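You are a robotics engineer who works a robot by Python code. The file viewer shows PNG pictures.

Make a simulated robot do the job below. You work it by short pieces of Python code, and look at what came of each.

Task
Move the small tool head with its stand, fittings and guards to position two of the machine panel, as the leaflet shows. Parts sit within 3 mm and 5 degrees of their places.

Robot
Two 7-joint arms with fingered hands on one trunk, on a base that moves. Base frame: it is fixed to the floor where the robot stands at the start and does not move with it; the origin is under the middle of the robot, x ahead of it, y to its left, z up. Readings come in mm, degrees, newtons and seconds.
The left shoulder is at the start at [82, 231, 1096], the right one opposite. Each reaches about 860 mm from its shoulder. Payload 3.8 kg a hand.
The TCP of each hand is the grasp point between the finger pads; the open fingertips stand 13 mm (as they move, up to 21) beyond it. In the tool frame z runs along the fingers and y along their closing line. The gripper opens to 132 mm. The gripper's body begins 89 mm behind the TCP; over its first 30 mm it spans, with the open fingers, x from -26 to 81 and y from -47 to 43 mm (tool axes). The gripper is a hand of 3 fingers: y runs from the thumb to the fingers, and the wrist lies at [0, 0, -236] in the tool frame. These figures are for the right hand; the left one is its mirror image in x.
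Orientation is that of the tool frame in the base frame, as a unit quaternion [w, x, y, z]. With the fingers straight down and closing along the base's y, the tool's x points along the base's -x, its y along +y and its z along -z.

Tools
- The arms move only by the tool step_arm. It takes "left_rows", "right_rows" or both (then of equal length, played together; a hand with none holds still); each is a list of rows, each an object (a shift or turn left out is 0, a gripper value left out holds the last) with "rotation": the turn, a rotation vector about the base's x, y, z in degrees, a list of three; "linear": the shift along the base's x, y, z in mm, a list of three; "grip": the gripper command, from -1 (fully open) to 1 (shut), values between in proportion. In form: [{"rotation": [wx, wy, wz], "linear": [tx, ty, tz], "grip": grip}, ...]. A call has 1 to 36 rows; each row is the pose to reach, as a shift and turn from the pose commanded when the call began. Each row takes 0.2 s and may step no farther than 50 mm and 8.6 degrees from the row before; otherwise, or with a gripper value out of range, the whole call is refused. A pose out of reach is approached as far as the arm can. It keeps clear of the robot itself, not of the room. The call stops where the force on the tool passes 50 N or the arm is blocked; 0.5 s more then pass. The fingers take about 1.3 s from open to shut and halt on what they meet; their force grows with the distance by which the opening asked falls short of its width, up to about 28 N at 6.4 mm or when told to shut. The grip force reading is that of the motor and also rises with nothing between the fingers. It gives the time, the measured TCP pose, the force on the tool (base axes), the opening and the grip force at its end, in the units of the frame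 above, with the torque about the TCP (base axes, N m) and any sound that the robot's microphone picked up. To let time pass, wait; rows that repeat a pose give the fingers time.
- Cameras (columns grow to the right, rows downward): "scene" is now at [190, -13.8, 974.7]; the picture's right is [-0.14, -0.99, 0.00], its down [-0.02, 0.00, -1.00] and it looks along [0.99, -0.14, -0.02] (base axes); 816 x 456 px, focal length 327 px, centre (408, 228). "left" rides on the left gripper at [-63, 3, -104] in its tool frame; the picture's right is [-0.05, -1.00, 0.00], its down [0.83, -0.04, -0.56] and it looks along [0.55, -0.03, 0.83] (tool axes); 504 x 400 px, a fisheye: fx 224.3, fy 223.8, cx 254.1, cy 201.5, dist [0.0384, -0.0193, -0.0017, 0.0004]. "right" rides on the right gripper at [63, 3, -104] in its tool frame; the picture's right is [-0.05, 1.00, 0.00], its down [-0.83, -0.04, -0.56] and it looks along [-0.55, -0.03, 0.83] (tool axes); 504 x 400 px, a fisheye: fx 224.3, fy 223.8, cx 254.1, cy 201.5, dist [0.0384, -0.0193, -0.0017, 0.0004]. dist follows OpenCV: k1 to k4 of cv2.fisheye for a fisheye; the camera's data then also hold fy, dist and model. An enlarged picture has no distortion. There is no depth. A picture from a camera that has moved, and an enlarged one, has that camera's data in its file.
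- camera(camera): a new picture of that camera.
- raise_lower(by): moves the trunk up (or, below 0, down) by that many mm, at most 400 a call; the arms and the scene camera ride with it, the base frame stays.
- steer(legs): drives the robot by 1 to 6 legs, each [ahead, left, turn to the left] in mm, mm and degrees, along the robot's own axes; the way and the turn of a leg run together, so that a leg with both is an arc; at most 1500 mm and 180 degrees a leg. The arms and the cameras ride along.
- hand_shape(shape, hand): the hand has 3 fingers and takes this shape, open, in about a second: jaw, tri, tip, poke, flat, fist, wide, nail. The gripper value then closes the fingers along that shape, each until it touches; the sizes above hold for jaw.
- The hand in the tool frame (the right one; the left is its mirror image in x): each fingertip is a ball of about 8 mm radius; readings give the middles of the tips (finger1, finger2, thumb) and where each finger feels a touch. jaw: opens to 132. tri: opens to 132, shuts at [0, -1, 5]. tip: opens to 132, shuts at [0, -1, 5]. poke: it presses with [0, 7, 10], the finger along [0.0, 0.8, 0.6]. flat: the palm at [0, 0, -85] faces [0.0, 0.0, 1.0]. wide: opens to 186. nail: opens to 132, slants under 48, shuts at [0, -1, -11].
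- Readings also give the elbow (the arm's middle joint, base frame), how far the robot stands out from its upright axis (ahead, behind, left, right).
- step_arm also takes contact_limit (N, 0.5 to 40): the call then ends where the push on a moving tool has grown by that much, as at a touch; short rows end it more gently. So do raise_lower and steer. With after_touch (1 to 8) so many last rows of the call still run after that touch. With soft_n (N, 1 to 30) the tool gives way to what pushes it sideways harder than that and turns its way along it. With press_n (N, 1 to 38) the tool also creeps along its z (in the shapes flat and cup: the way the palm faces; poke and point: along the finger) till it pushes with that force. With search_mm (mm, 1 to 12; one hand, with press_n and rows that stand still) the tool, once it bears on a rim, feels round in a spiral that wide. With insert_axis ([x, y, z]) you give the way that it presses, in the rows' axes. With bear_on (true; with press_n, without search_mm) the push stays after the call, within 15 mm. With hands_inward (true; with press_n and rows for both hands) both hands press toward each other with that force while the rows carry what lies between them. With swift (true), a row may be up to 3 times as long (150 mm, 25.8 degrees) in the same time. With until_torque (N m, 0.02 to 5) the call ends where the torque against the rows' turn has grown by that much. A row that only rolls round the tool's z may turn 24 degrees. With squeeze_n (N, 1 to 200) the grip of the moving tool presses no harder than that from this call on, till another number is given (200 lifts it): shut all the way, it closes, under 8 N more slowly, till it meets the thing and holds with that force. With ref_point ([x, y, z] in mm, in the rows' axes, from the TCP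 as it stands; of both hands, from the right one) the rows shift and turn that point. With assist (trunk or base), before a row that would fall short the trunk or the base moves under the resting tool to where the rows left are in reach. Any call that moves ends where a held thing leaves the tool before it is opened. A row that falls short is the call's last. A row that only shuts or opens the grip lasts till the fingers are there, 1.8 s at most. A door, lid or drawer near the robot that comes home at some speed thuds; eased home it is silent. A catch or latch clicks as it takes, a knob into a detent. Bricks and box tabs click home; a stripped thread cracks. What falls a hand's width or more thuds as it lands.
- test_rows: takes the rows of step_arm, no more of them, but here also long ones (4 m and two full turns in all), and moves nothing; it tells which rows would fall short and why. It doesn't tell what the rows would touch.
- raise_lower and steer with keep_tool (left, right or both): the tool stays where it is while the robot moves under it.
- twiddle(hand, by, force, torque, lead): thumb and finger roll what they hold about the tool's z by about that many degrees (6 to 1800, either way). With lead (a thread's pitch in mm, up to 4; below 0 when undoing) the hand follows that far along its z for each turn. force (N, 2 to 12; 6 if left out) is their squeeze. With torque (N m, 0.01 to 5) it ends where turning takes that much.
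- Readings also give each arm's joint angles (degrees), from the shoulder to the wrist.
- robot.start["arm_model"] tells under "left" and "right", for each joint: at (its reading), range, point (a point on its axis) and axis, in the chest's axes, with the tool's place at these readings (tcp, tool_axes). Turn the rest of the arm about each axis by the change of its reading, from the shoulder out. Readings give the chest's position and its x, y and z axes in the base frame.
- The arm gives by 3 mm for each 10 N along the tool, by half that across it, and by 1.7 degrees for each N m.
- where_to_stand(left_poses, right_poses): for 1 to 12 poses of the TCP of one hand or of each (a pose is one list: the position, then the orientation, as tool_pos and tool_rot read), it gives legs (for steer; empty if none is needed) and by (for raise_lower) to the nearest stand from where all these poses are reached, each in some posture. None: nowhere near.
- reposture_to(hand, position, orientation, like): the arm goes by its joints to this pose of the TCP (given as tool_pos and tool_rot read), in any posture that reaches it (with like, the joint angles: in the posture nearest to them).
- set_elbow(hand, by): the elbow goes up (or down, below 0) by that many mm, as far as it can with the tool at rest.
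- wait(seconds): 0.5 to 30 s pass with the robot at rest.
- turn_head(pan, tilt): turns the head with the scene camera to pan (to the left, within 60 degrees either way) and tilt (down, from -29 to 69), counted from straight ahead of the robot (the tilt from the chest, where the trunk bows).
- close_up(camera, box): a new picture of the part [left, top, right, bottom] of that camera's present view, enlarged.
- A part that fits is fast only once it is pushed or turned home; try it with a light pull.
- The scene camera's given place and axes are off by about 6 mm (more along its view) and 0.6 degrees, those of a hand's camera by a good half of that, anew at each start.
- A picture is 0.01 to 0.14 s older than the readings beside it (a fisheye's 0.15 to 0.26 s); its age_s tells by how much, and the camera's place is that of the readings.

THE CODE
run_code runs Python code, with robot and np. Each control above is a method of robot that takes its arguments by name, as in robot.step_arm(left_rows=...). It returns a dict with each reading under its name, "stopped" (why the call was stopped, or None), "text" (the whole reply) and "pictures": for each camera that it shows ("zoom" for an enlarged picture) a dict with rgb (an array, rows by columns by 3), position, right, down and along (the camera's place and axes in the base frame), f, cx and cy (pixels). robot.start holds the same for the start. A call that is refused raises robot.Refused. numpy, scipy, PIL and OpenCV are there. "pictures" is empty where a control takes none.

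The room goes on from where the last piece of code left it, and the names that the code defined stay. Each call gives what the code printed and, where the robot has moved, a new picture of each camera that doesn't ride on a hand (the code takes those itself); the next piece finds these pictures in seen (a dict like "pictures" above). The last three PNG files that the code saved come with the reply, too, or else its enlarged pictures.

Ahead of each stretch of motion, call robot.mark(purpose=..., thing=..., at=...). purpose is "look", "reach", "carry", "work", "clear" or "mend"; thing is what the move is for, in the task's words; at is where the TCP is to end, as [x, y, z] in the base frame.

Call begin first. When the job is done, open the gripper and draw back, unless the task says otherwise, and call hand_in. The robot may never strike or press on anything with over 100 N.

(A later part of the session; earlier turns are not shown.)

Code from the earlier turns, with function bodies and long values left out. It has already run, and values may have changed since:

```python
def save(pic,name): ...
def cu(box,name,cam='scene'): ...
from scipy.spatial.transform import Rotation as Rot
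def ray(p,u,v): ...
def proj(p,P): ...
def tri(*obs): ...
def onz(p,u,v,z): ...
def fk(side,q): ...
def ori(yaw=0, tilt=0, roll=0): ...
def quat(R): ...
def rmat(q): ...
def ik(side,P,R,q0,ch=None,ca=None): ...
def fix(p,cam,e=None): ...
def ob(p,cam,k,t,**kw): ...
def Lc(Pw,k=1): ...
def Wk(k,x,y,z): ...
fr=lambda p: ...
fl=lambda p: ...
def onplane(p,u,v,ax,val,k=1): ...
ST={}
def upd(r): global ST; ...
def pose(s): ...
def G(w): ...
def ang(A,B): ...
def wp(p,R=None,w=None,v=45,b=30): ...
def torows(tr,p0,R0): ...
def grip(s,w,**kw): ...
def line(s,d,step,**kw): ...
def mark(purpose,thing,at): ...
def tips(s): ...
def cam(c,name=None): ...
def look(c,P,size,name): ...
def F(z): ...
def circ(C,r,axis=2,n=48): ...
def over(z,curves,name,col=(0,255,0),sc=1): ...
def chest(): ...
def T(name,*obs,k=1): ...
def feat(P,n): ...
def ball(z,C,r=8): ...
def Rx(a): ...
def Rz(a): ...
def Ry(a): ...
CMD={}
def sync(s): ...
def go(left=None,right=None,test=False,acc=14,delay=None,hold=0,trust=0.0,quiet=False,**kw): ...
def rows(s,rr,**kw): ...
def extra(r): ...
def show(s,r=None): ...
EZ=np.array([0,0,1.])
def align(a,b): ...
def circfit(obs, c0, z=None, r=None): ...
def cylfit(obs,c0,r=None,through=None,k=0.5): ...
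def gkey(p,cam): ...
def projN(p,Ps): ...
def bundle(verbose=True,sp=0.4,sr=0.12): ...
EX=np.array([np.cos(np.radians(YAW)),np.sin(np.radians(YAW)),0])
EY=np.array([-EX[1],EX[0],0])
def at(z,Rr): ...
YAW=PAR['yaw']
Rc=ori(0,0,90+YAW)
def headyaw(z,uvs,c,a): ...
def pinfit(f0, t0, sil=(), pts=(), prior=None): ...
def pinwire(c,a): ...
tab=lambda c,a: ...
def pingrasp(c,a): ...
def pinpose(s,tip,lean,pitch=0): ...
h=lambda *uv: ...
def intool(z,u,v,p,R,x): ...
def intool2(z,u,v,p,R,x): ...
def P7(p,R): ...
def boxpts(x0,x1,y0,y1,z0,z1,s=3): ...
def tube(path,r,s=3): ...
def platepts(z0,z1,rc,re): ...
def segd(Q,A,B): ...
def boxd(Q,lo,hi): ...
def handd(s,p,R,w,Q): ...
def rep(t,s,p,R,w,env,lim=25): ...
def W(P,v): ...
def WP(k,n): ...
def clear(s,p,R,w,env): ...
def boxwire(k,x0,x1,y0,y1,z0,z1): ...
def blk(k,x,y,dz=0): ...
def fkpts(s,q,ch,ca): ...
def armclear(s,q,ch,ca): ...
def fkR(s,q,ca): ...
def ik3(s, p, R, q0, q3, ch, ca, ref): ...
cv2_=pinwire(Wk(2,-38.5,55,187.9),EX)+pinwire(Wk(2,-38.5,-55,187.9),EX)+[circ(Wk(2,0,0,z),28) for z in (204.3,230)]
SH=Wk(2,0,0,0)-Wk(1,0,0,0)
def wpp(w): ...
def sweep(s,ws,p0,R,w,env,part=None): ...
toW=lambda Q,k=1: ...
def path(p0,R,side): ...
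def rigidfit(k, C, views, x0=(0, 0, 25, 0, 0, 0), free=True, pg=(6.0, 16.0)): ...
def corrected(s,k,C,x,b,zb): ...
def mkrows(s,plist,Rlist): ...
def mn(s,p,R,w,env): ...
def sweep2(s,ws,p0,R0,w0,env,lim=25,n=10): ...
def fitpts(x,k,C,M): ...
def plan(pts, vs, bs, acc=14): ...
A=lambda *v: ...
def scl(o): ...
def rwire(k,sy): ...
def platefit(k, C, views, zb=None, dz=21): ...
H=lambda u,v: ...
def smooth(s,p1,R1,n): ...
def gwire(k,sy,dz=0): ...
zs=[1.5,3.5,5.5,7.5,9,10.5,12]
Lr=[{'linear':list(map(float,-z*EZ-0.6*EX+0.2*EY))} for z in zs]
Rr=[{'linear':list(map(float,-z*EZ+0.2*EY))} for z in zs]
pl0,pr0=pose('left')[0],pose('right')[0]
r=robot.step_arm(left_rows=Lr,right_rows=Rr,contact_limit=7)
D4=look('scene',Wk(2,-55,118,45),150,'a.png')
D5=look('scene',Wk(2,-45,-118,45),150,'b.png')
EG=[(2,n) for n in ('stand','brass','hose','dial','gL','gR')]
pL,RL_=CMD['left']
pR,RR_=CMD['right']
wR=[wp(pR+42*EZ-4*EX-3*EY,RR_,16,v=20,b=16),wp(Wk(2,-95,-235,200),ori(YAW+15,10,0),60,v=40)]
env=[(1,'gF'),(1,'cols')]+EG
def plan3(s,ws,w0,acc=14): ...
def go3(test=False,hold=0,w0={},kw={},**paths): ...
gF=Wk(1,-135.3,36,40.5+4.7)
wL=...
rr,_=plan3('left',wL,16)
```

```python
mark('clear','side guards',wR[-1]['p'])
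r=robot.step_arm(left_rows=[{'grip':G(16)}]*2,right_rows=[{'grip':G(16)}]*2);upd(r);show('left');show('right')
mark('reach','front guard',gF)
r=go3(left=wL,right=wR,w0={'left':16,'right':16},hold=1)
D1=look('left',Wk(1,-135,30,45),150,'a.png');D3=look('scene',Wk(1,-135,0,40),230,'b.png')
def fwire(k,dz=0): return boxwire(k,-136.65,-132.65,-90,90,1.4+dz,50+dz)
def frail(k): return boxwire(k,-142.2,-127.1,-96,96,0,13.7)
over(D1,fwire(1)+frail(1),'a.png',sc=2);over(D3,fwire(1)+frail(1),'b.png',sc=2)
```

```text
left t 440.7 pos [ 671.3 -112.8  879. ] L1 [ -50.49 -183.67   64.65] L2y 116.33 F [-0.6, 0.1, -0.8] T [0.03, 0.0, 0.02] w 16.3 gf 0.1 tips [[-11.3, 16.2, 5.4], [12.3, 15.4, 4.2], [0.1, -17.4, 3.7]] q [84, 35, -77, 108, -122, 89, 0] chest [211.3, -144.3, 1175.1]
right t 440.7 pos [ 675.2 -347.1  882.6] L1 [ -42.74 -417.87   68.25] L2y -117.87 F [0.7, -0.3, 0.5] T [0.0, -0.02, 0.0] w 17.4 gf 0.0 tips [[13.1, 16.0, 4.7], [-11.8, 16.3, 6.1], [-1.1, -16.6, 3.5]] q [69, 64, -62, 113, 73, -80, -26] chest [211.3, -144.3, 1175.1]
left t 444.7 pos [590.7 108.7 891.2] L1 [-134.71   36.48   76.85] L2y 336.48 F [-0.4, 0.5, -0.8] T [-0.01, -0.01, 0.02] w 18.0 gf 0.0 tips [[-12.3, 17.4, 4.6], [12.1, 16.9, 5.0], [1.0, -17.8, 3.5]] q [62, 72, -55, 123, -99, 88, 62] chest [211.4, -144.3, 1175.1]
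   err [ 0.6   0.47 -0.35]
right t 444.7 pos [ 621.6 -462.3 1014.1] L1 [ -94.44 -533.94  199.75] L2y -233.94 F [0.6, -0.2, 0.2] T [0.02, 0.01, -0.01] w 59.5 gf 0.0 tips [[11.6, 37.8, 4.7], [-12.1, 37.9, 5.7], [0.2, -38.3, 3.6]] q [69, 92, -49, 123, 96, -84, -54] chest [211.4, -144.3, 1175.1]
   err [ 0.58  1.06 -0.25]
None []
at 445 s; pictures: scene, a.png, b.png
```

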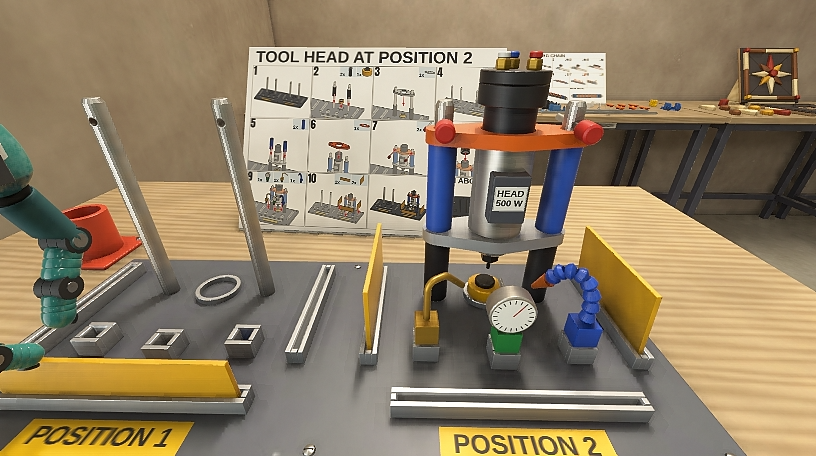

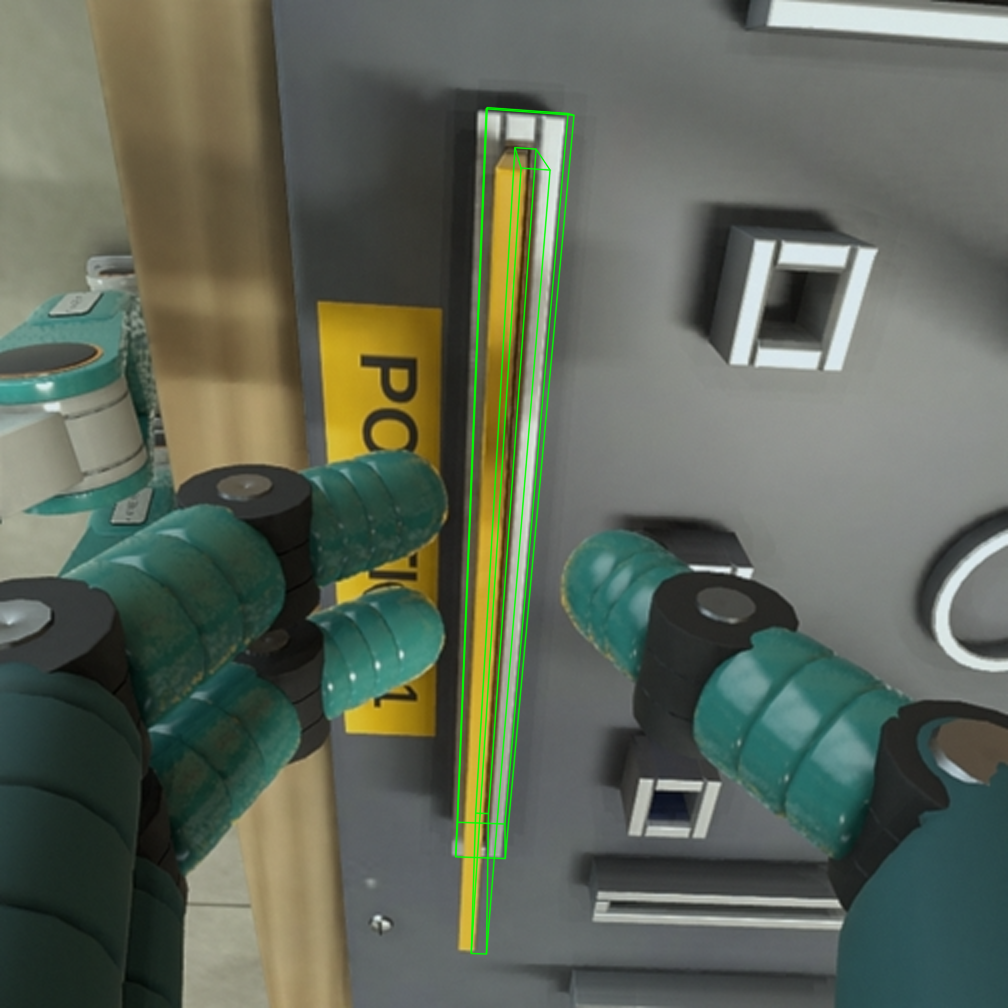

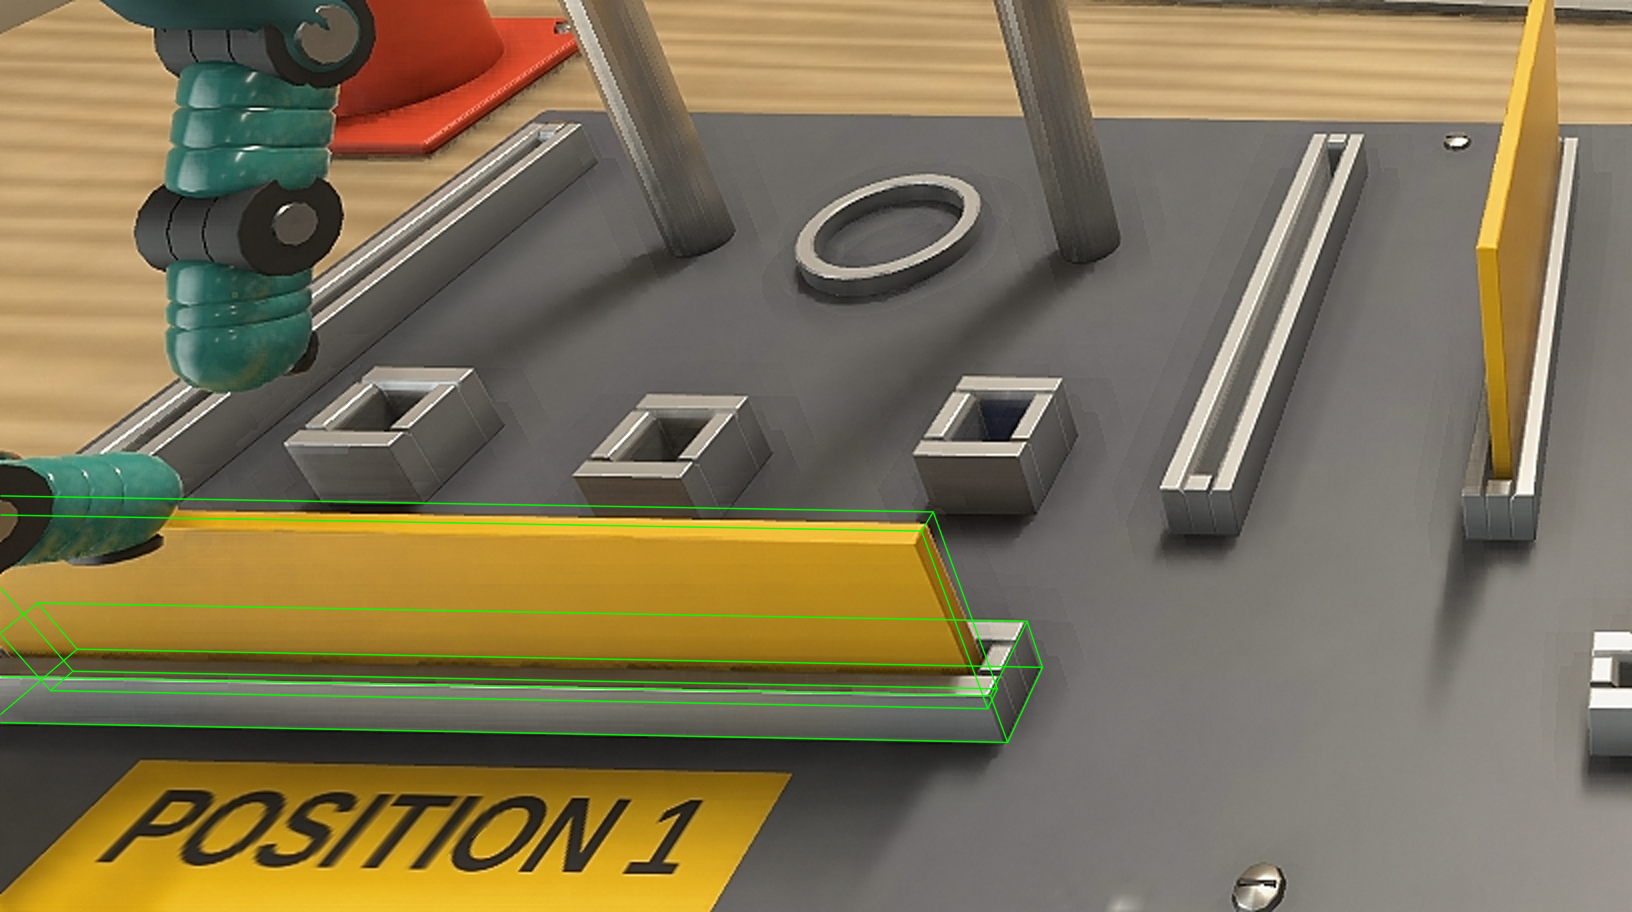

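```python
gF=Wk(1,-135.9,36,40.5+4.7)
r=go3(left=[wp(gF,Rc,18,v=9)],w0={'left':18},hold=1)
r=grip('left',0,squeeze_n=22)
GRF=pose('left')
D1=look('left',Wk(1,-135,30,40),150,'a.png')
over(D1,fwire(1)+frail(1),'a.png',sc=2)
p0,R0=CMD['left']
wL=[wp(p0+18*EZ,R0,None,v=9,b=6),wp(p0+32*EZ-40*EY-2*EX,R0,None,v=30,b=25),wp(p0+SH+32*EZ+30*EY-2*EX,R0,None,v=45,b=20),wp(p0+SH+21*EZ,R0,None,v=12)]
sweep('left',wL,p0,R0,4,[(1,'cols')]+EG,WP(1,'gF'))
go3(left=wL,test=True)
q=np.array(ST['left_joint angles']);refL=(q,*chest(),*pose('left'))
for q3 in (-55,-70,-90):
    qq,e=ik3('left',p0+SH,R0,q,q3,*chest(),refL);print(q3,np.round(qq),round(e,1),armclear('left',qq,*chest()))
```

```text
left t 445.8 pos [590.4 107.8 860. ] L1 [-135.     35.58   45.65] L2y 335.58 F [0.1, -0.5, -0.2] T [0.02, -0.04, -0.03] w 18.0 gf 0.1 tips [[-12.3, 17.4, 4.6], [12.1, 16.9, 5.0], [1.0, -17.8, 3.5]] q [58, 71, -57, 122, -103, 85, 62] chest [211.4, -144.3, 1175.0]
   err [ 0.9  -0.44  0.45]
None []
  > left_touch: [[-12.2, 0.6, 5.2], [12.4, 1.8, 5.3], [0.9, -2.8, 3.1]]
left t 447.2 pos [590.2 107.8 860.3] L1 [-135.2    35.57   45.95] L2y 335.57 F [-0.2, 0.3, 0.1] T [0.0, 0.0, 0.0] w 1.2 gf 21.8 tips [[-12.4, 6.9, 4.7], [11.7, 5.5, 5.1], [0.7, -9.0, 3.0]] q [59, 71, -57, 122, -103, 85, 62] chest [211.3, -144.3, 1175.0]
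left {'brass2': (23.1, 'thk2', [-136.0, 39.0, 67.0]), 'dial2': (19.6, 'thk1', [-136.0, 36.0, 66.0]), 'gL2': (25.4, 'thk1', [-138.0, 108.0, 77.0])}
12 every row is in reach
left fingertips at the last pose, as now bent (base frame): [[579.0, -179.0, 876.0], [579.0, -203.0, 876.0], [594.0, -191.0, 878.0]]
-55 [  67.   15.  -55.   99. -121.  109.   83.] 0.0 (array([ 529.,   91., 1015.]), {'stand': (117, [-27.0, 9.0, 243.0]), 'cols': (169, [-8.0, 243.0, 207.0])})
-70 [  80.   22.  -70.   99. -107.   93.   90.] 0.0 (array([ 561.,  107., 1087.]), {'stand': (117, [-27.0, 9.0, 243.0]), 'cols': (161, [-8.0, 243.0, 207.0])})
-90 [ 98.  25. -90.  99. -93.  73.  93.] 0.0 (array([ 578.,   95., 1182.]), {'stand': (117, [-27.0, 9.0, 243.0]), 'cols': (187, [-8.0, 243.0, 207.0])})
at 447 s; pictures: scene, a.png
```

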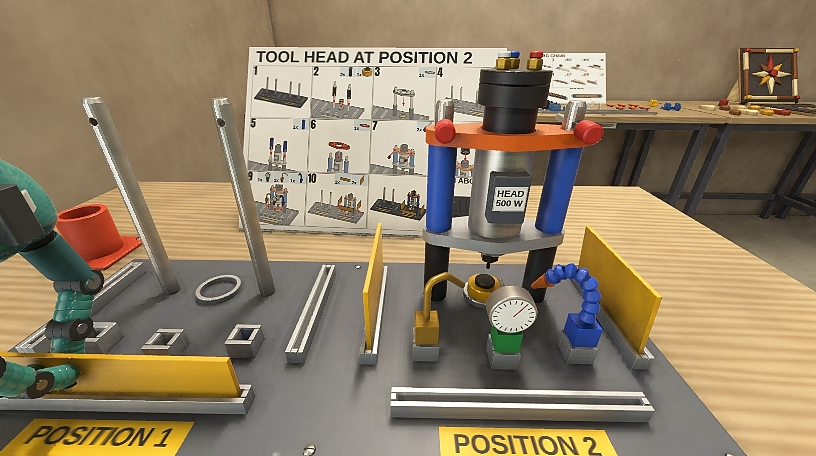

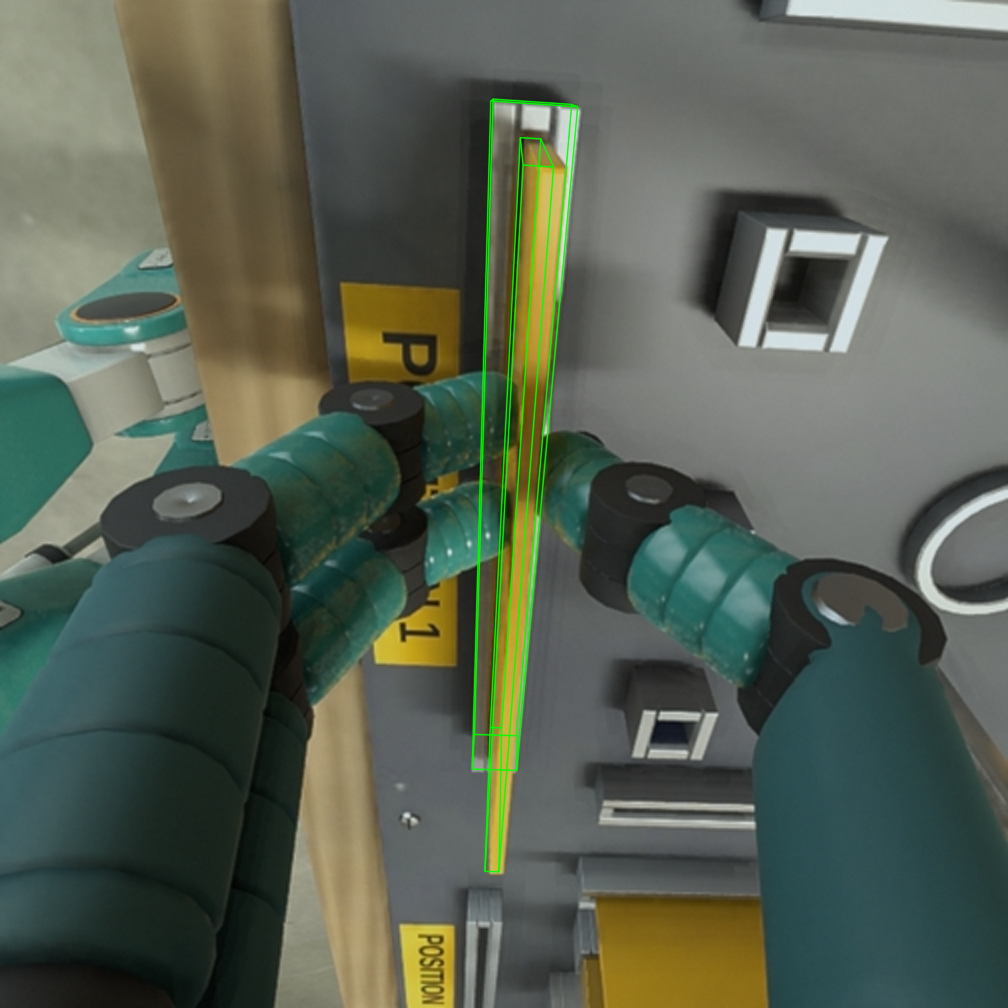

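```python
wL=[wp(p0+24*EZ,R0,None,v=10,b=6),wp(p0+35*EZ-40*EY-2*EX,R0,None,v=30,b=25),wp(p0+SH+34*EZ+30*EY-2*EX,R0,None,v=45,b=20),wp(p0+SH+22*EZ,R0,None,v=12)]
mark('carry','front guard',p0+SH)
r=go3(left=wL,hold=1)
D1=look('left',Wk(2,-135,25,35),150,'a.png');D3=look('scene',Wk(2,-135,0,35),170,'b.png')
over(D1,fwire(2,22)+frail(2),'a.png',sc=2);over(D3,fwire(2,22)+frail(2),'b.png',sc=2)
```

```text
left t 450.1 pos [ 585.  -189.5  881.1] L1 [-135.52 -261.77   66.75] L2y 38.23 F [-0.2, -0.7, 0.1] T [0.02, -0.02, -0.02] w 1.2 gf 22.0 tips [[-12.4, 6.9, 4.7], [11.7, 5.5, 5.1], [0.7, -9.0, 3.0]] q [81, 22, -67, 100, -106, 97, 90] chest [211.4, -144.2, 1175.1]
   err [ 0.42  2.22 -0.45]
None ['left_touch: [[-12.4, 0.9, 5.3], [11.1, 1.0, 4.3], [0.4, -2.5, 2.8]]']
at 450 s; pictures: scene, a.png, b.png
```

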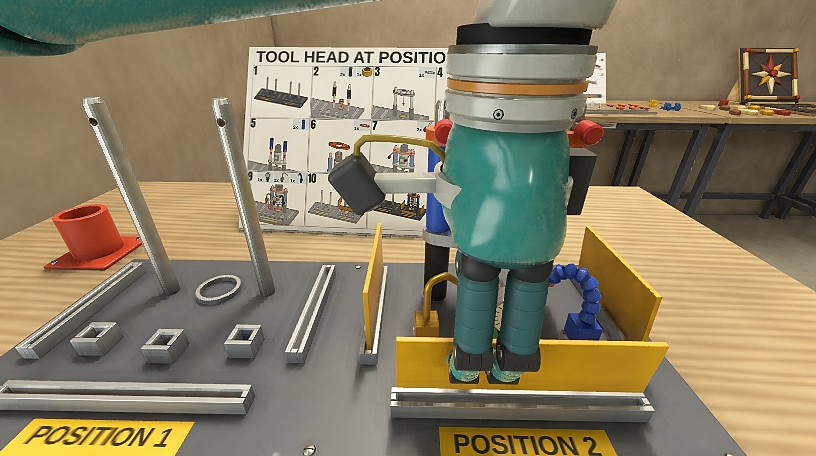

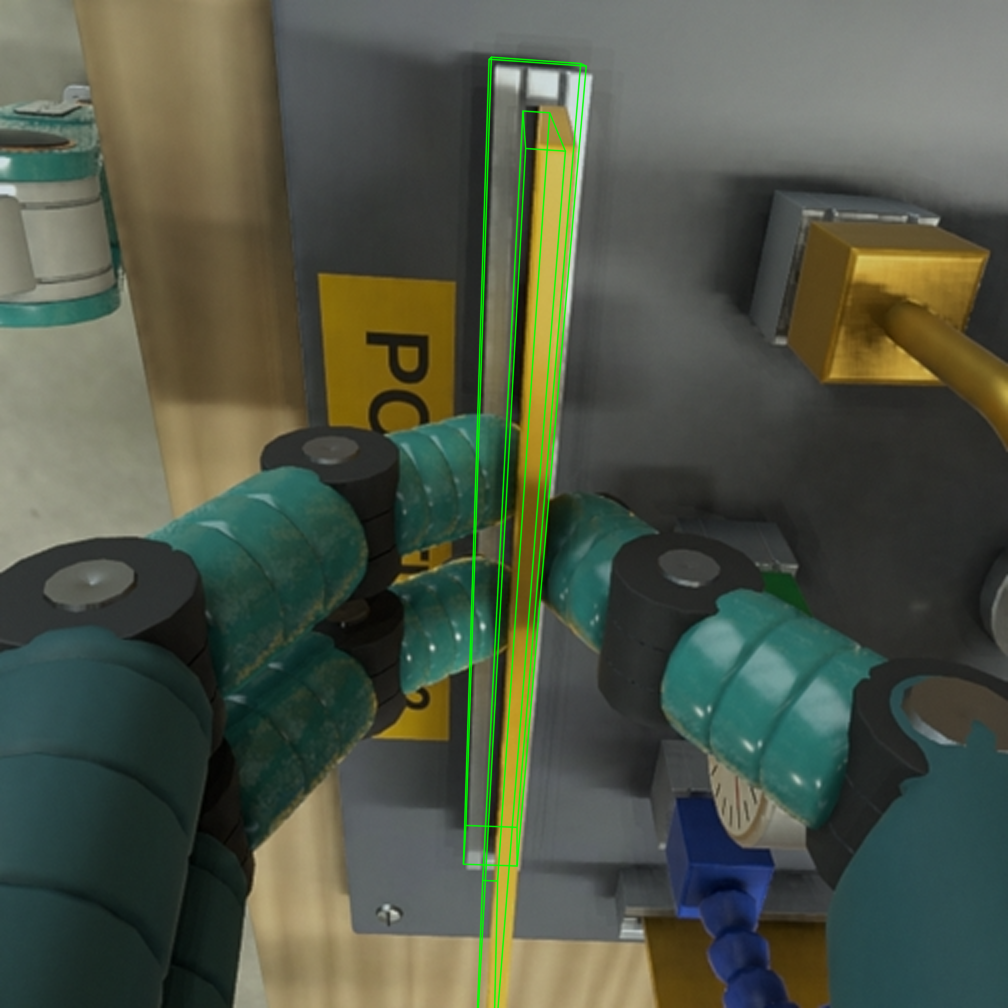

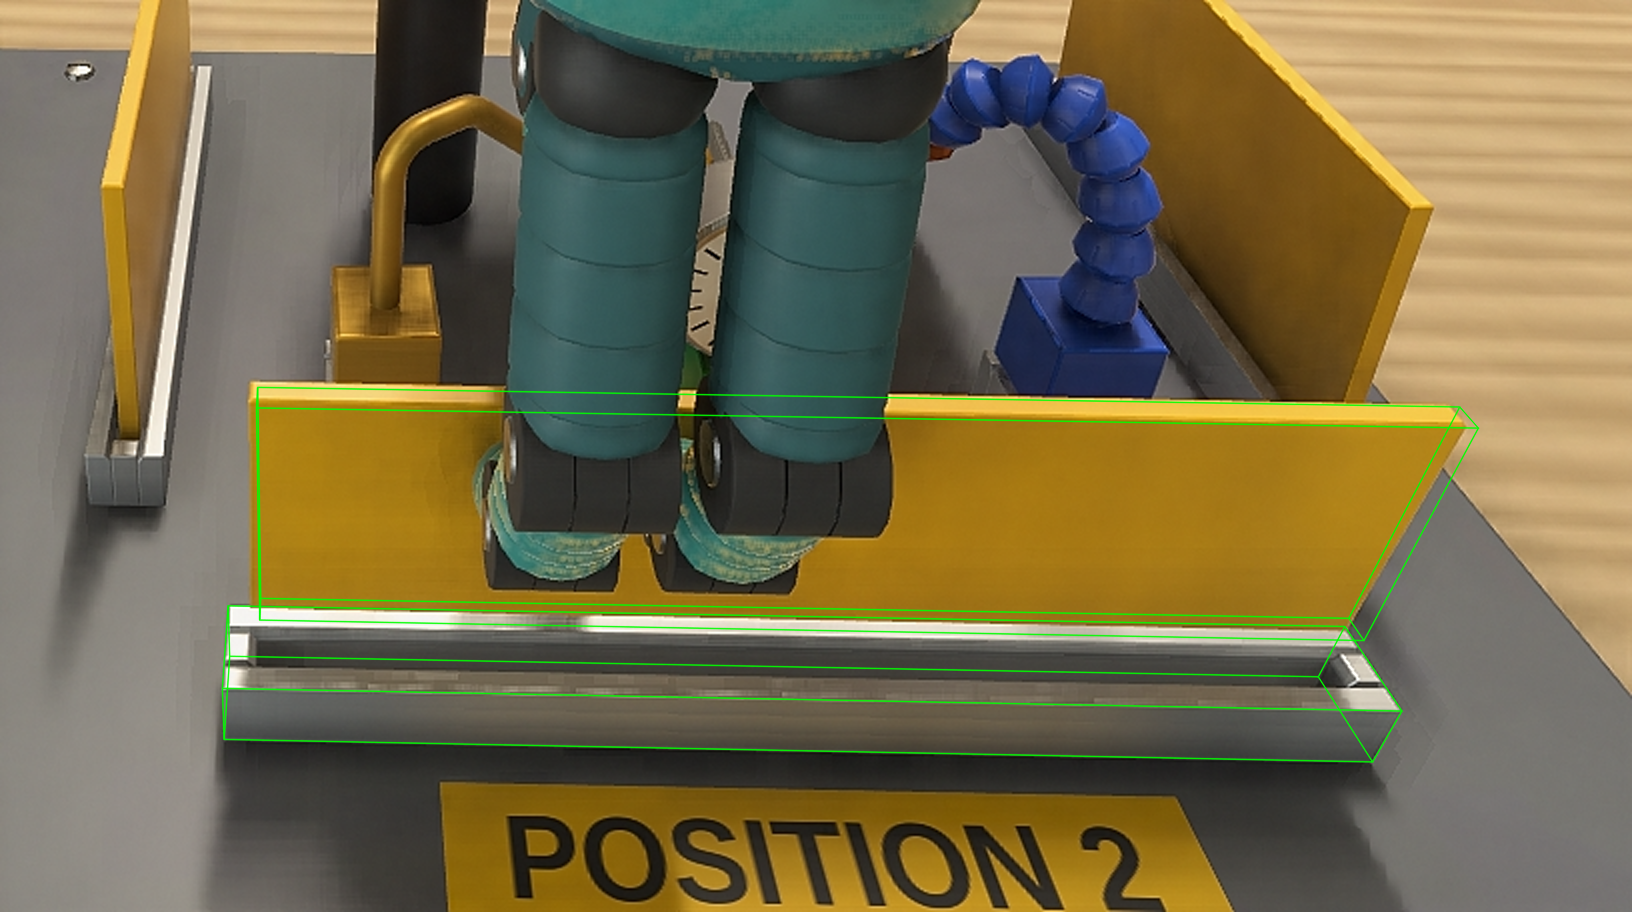

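```python
vF=[(D3,[((-142.2,96,13.7),H(223,689)),((-142.2,-96,13.7),H(1401,711)),((-127.1,96,13.7),H(229,606))],[((-2,90,50),H(249,401)),((2,90,50),H(250,381)),((2,-90,50),H(1452,405)),((-2,-90,50),H(1467,425)),((-2,90,'b'),H(251,607)),((-2,-90,'b'),H(1352,628))]),
    (D1,[((-142.2,96,13.7),H(495,67)),((-127.1,96,13.7),H(593,74))],[((-2,90,50),H(536,147)),((2,90,50),H(576,147)),((-2,90,'b'),H(538,106)),((2,90,'b'),H(566,107))])]
xF,bF=platefit(2,(-134.65,0),vF,zb=1.4)
tF,RF=corrected('left',2,(-134.65,0),xF,bF,15.5)
print(tF-CMD['left'][0],tF-pose('left')[0])
```

```text
shift [0.1 0.1] sd [0.4 0.1]
 shift [3.2 3.9] sd [0.2 0. ]
origin [ 1.46  1.54 22.94] rot [ 0.31 -1.41  0.06] zb 1.4 rms 0.26
[ 0.05  0.92 -8.04] [-0.37 -1.3  -7.59]
at 450 s; pictures: none, as the robot has not moved
```

```python
p,R=pose('left');pnow=np.array(D1['position'])-R@[-63,3,-104];print(pnow-p,pnow-CMD['left'][0])
tFc=tF-0.5*(p-CMD['left'][0])+np.clip(pnow-p,-2,2)*np.array([0,1,0])
r=rows('left',smooth('left',tFc,RF,3));print(pose('left')[0]-tF)
D1=look('left',Wk(2,-135,60,25),100,'a.png');D3=look('scene',Wk(2,-135,0,30),150,'b.png')
over(D1,fwire(2,15.5)+frail(2),'a.png',sc=2);over(D3,fwire(2,15.5)+frail(2),'b.png',sc=2)
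```

```text
[ 1.54  0.05 -0.67] [ 1.96  2.27 -1.12]
  > left_touch: [[-12.0, 1.1, 5.9], [11.0, 1.1, 5.2], [0.7, -3.3, 3.2]]
left t 451.0 pos [ 584.8 -189.9  874.6] L1 [-135.71 -262.18   60.25] L2y 37.82 F [0.1, 0.3, -0.2] T [0.06, 0.0, -0.02] w 1.2 gf 22.2 tips [[-12.4, 6.9, 4.7], [11.7, 5.5, 5.1], [0.7, -9.0, 3.0]] q [80, 22, -67, 99, -106, 96, 89] chest [211.4, -144.3, 1175.0]
[0.17 0.9  1.09]
at 451 s; pictures: scene, a.png, b.png
```

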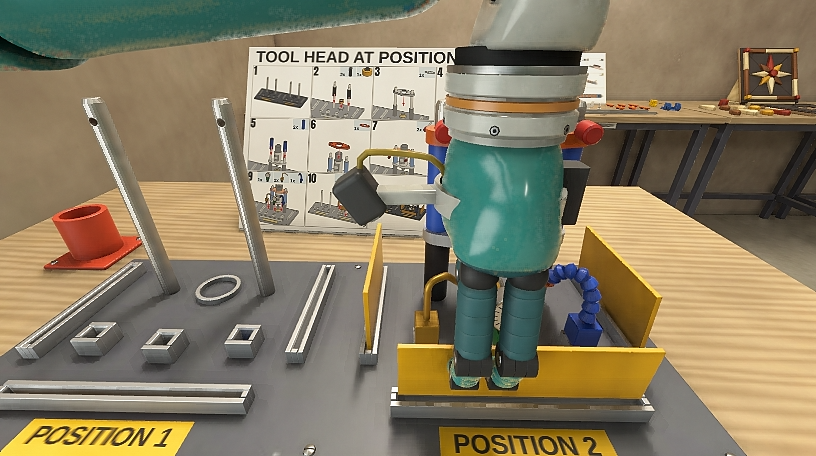

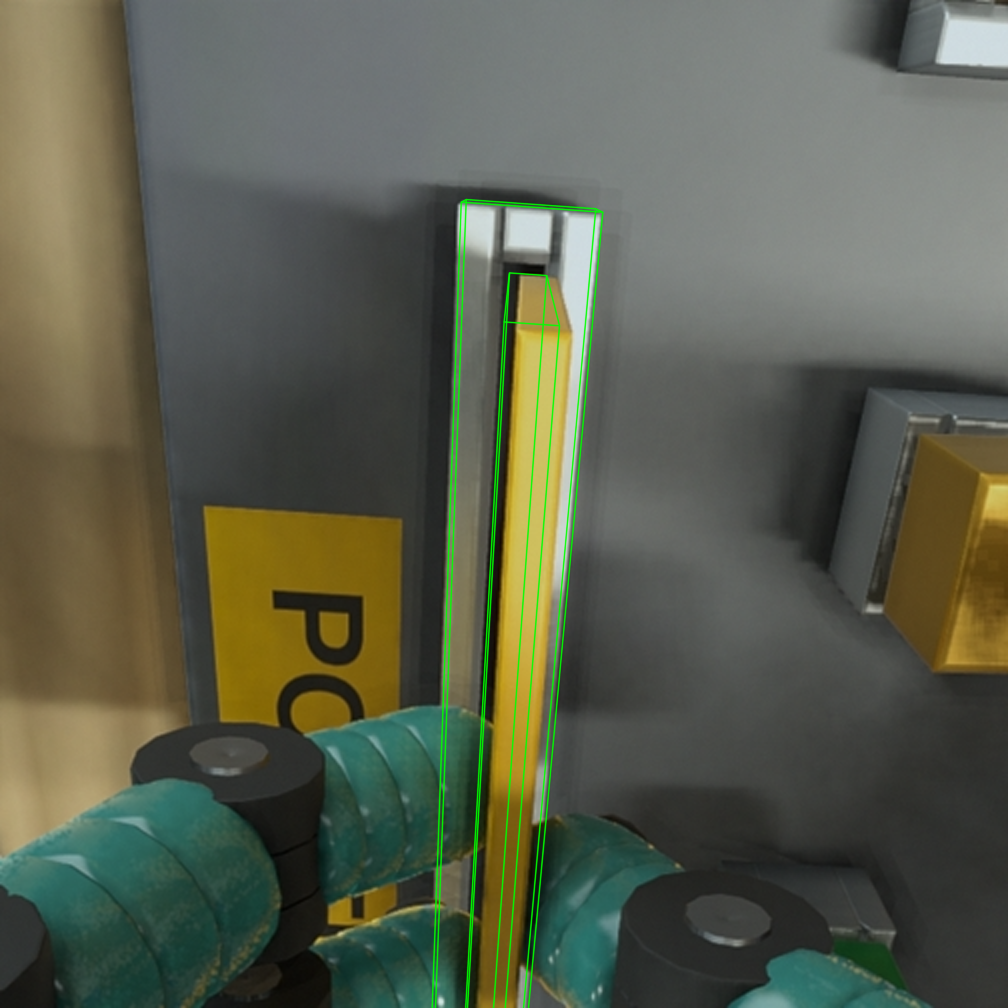

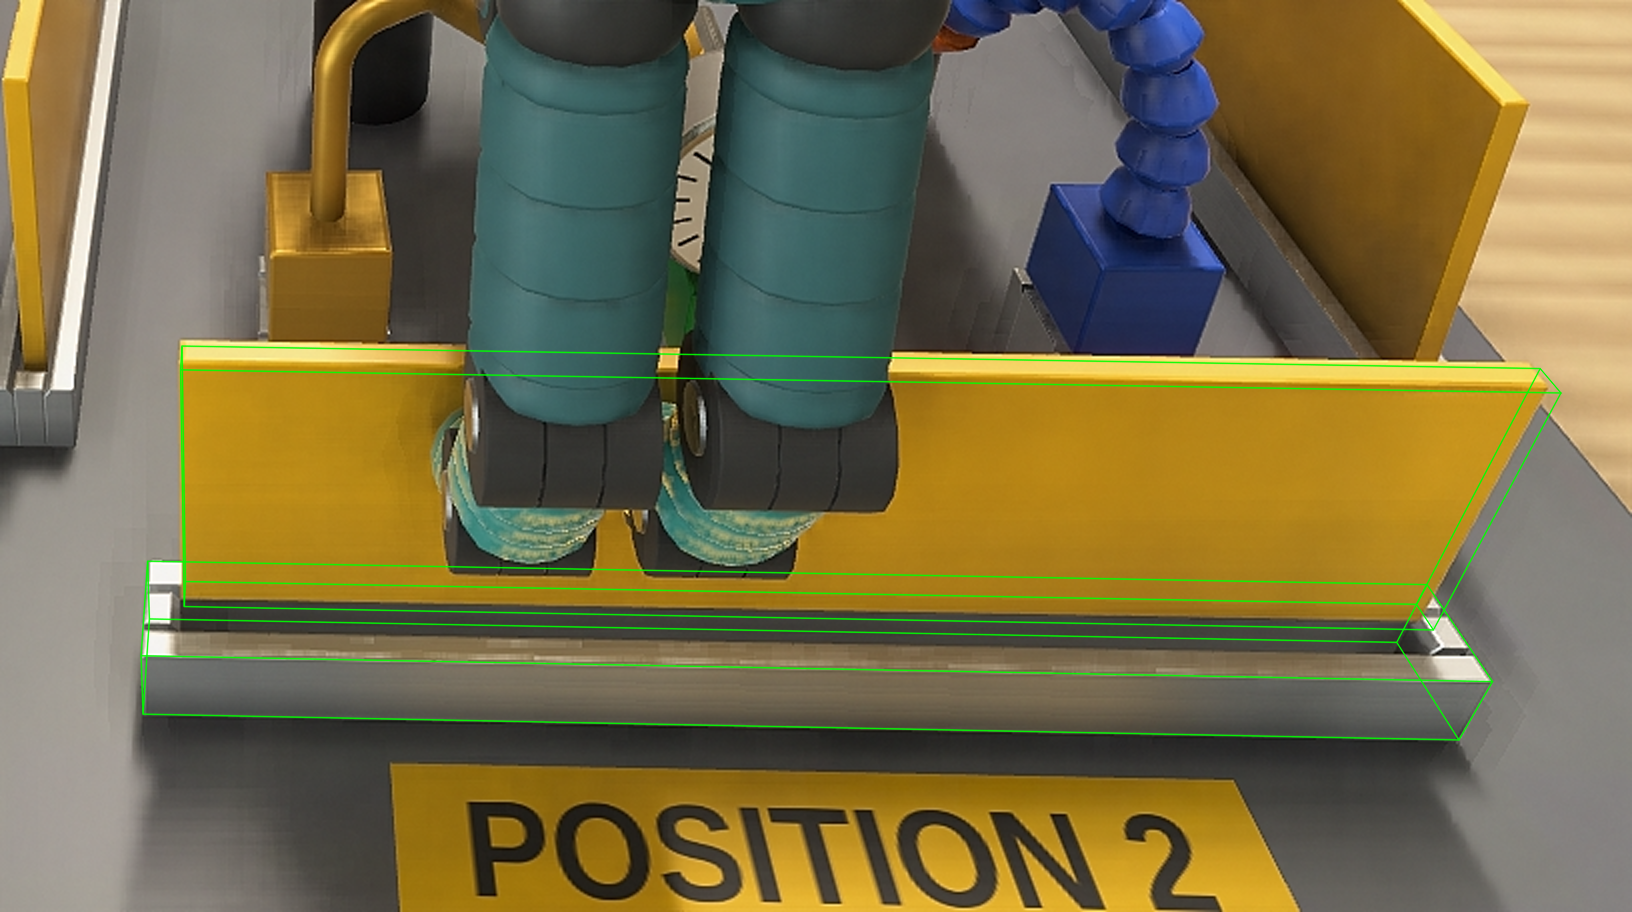

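```python
zs=[1,2.5,4.5,7,10,12.5,14.5,16,17.5,19]
pl0=pose('left')[0]
r=rows('left',[{'linear':list(map(float,-z*EZ-1.1*EX-0.2*EY))} for z in zs],contact_limit=7)
print(r['stopped'],pose('left')[0]-pl0)
D1=look('left',Wk(2,-135,60,25),100,'a.png');D3=look('scene',Wk(2,-135,0,30),150,'b.png')
over(D1,fwire(2)+frail(2),'a.png',sc=2);over(D3,fwire(2)+frail(2),'b.png',sc=2)
```

```text
> left_touch: [[-12.3, 1.0, 4.7], [11.0, 0.9, 4.2], [0.3, -2.7, 3.0]]
  > stopped in row 10 (left hand): the force on the tool changed by as much as was asked; the commanded pose now lies on the row's line, as far along as the tool got
  STOPPED
left t 453.8 pos [ 582.3 -190.6  859.1] L1 [-138.2  -262.92   44.75] L2y 37.08 F [-0.2, 0.7, 0.9] T [0.01, 0.01, -0.03] w 1.5 gf 22.4 tips [[-12.4, 6.9, 4.7], [11.7, 5.5, 5.1], [0.7, -9.0, 3.0]] q [79, 21, -68, 98, -108, 95, 88] chest [211.2, -144.3, 1175.0]
stopped in row 10 (left hand): the force on the tool changed by as much as was asked; the commanded pose now lies on the row's line, as far along as the tool got [ -2.5  -0.7 -15.5]
at 454 s; pictures: scene, a.png, b.png
```

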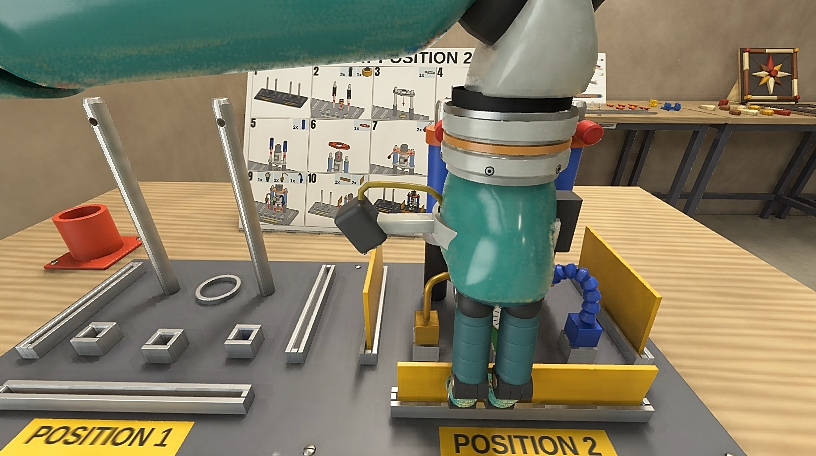

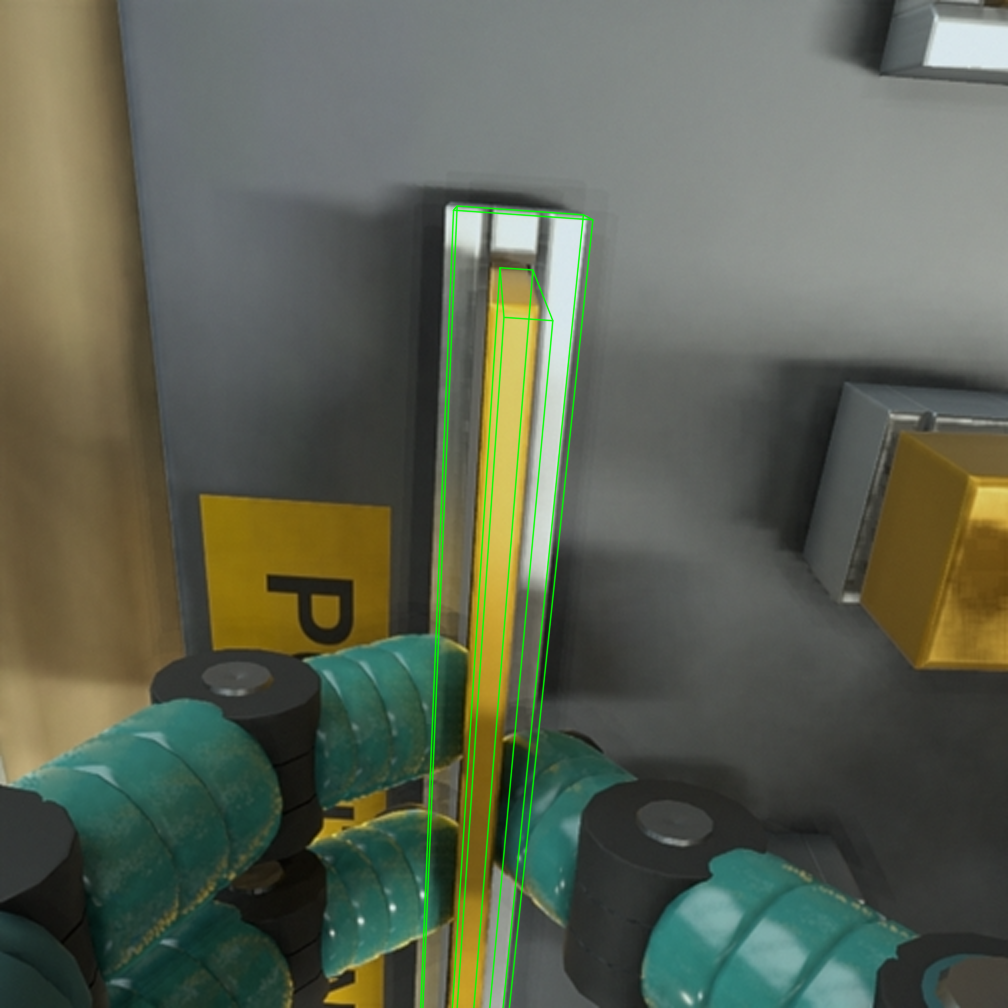

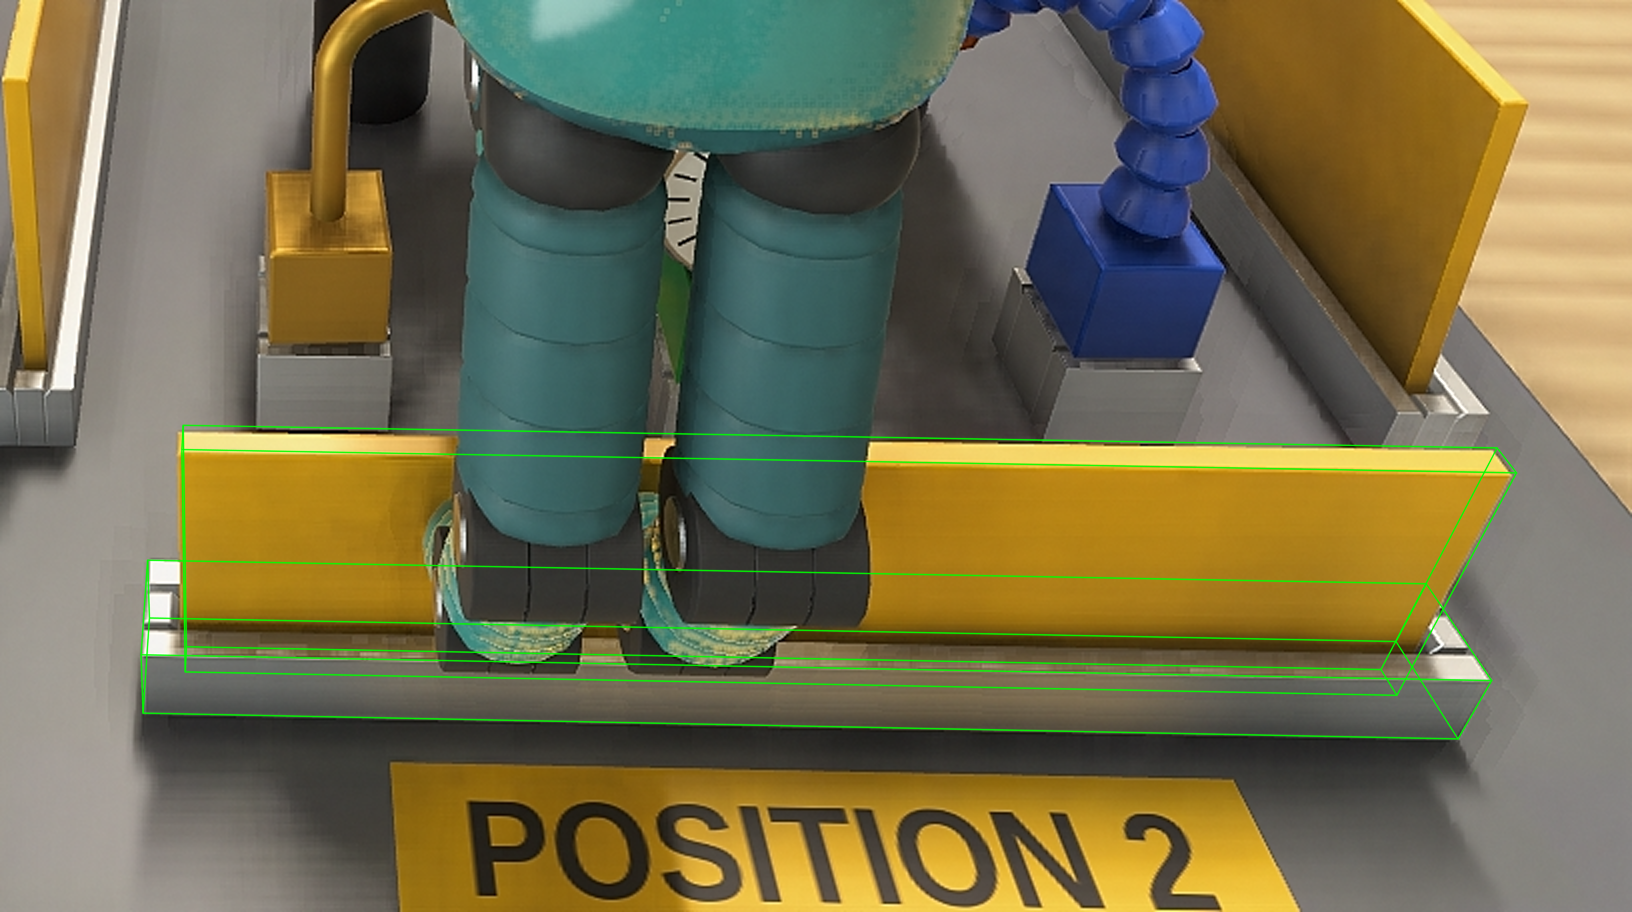

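```python
sync('left');p0,R0=CMD['left']
wL=[wp(p0+62*EZ,R0,16,v=22,b=18),wp(Wk(2,-135,215,190),Rc,60,v=42)]
sweep2('left',wL,p0,R0,16,[(1,'cols')]+EG)
mark('clear','front guard',wL[-1]['p'])
r=robot.step_arm(left_rows=[{'grip':G(16)}]*2);upd(r);show('left')
r=go3(left=wL,w0={'left':16})
Z1=look('scene',Wk(2,-90,0,45),210,'a.png');Z2=look('scene',Wk(2,0,0,165),200,'b.png');Z3=look('left',Wk(2,-50,0,90),300,'c.png')
cvA=fwire(2)+gwire(2,1)+gwire(2,-1)+blk(2,-79.2,68.1)+blk(2,-79.2,-68.1)+blk(2,-86.4,0)+[circ(Wk(2,-94.5,0,58),18.5,0)]
over(Z1,cvA,'a.png',sc=2);over(Z2,cv2_+[circ(Wk(2,x,y,242.8),4.5) for x,y in ((14,0),(-6.4,12.3),(-6.5,-12))],'b.png',sc=2)
```

```text
left {'brass2': (10.7, 'thk2', [-138.0, 37.0, 45.0]), 'dial2': (11.0, 'thk2', [-138.0, 37.0, 45.0])}
left t 455.1 pos [ 582.4 -190.7  858.7] L1 [-138.1  -263.02   44.35] L2y 36.98 F [-0.5, 0.0, -0.4] T [-0.02, -0.01, 0.0] w 15.5 gf 0.1 tips [[-11.8, 14.9, 5.4], [11.7, 15.7, 4.6], [-0.5, -17.1, 3.6]] q [79, 21, -68, 98, -108, 95, 88] chest [211.4, -144.3, 1175.0]
left t 457.6 pos [ 590.3  -13.4 1002.2] L1 [-133.11  -85.61  187.85] L2y 214.39 F [0.0, -0.7, 0.5] T [0.02, -0.03, -0.02] w 59.3 gf 0.0 tips [[-11.9, 38.0, 4.2], [10.8, 38.3, 4.4], [0.5, -38.5, 4.1]] q [83, 56, -55, 121, -86, 101, 81] chest [210.9, -144.3, 1175.4]
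   err [ 1.88 -0.64 -2.15]
None []
at 458 s; pictures: scene, c.png, a.png, b.png
```

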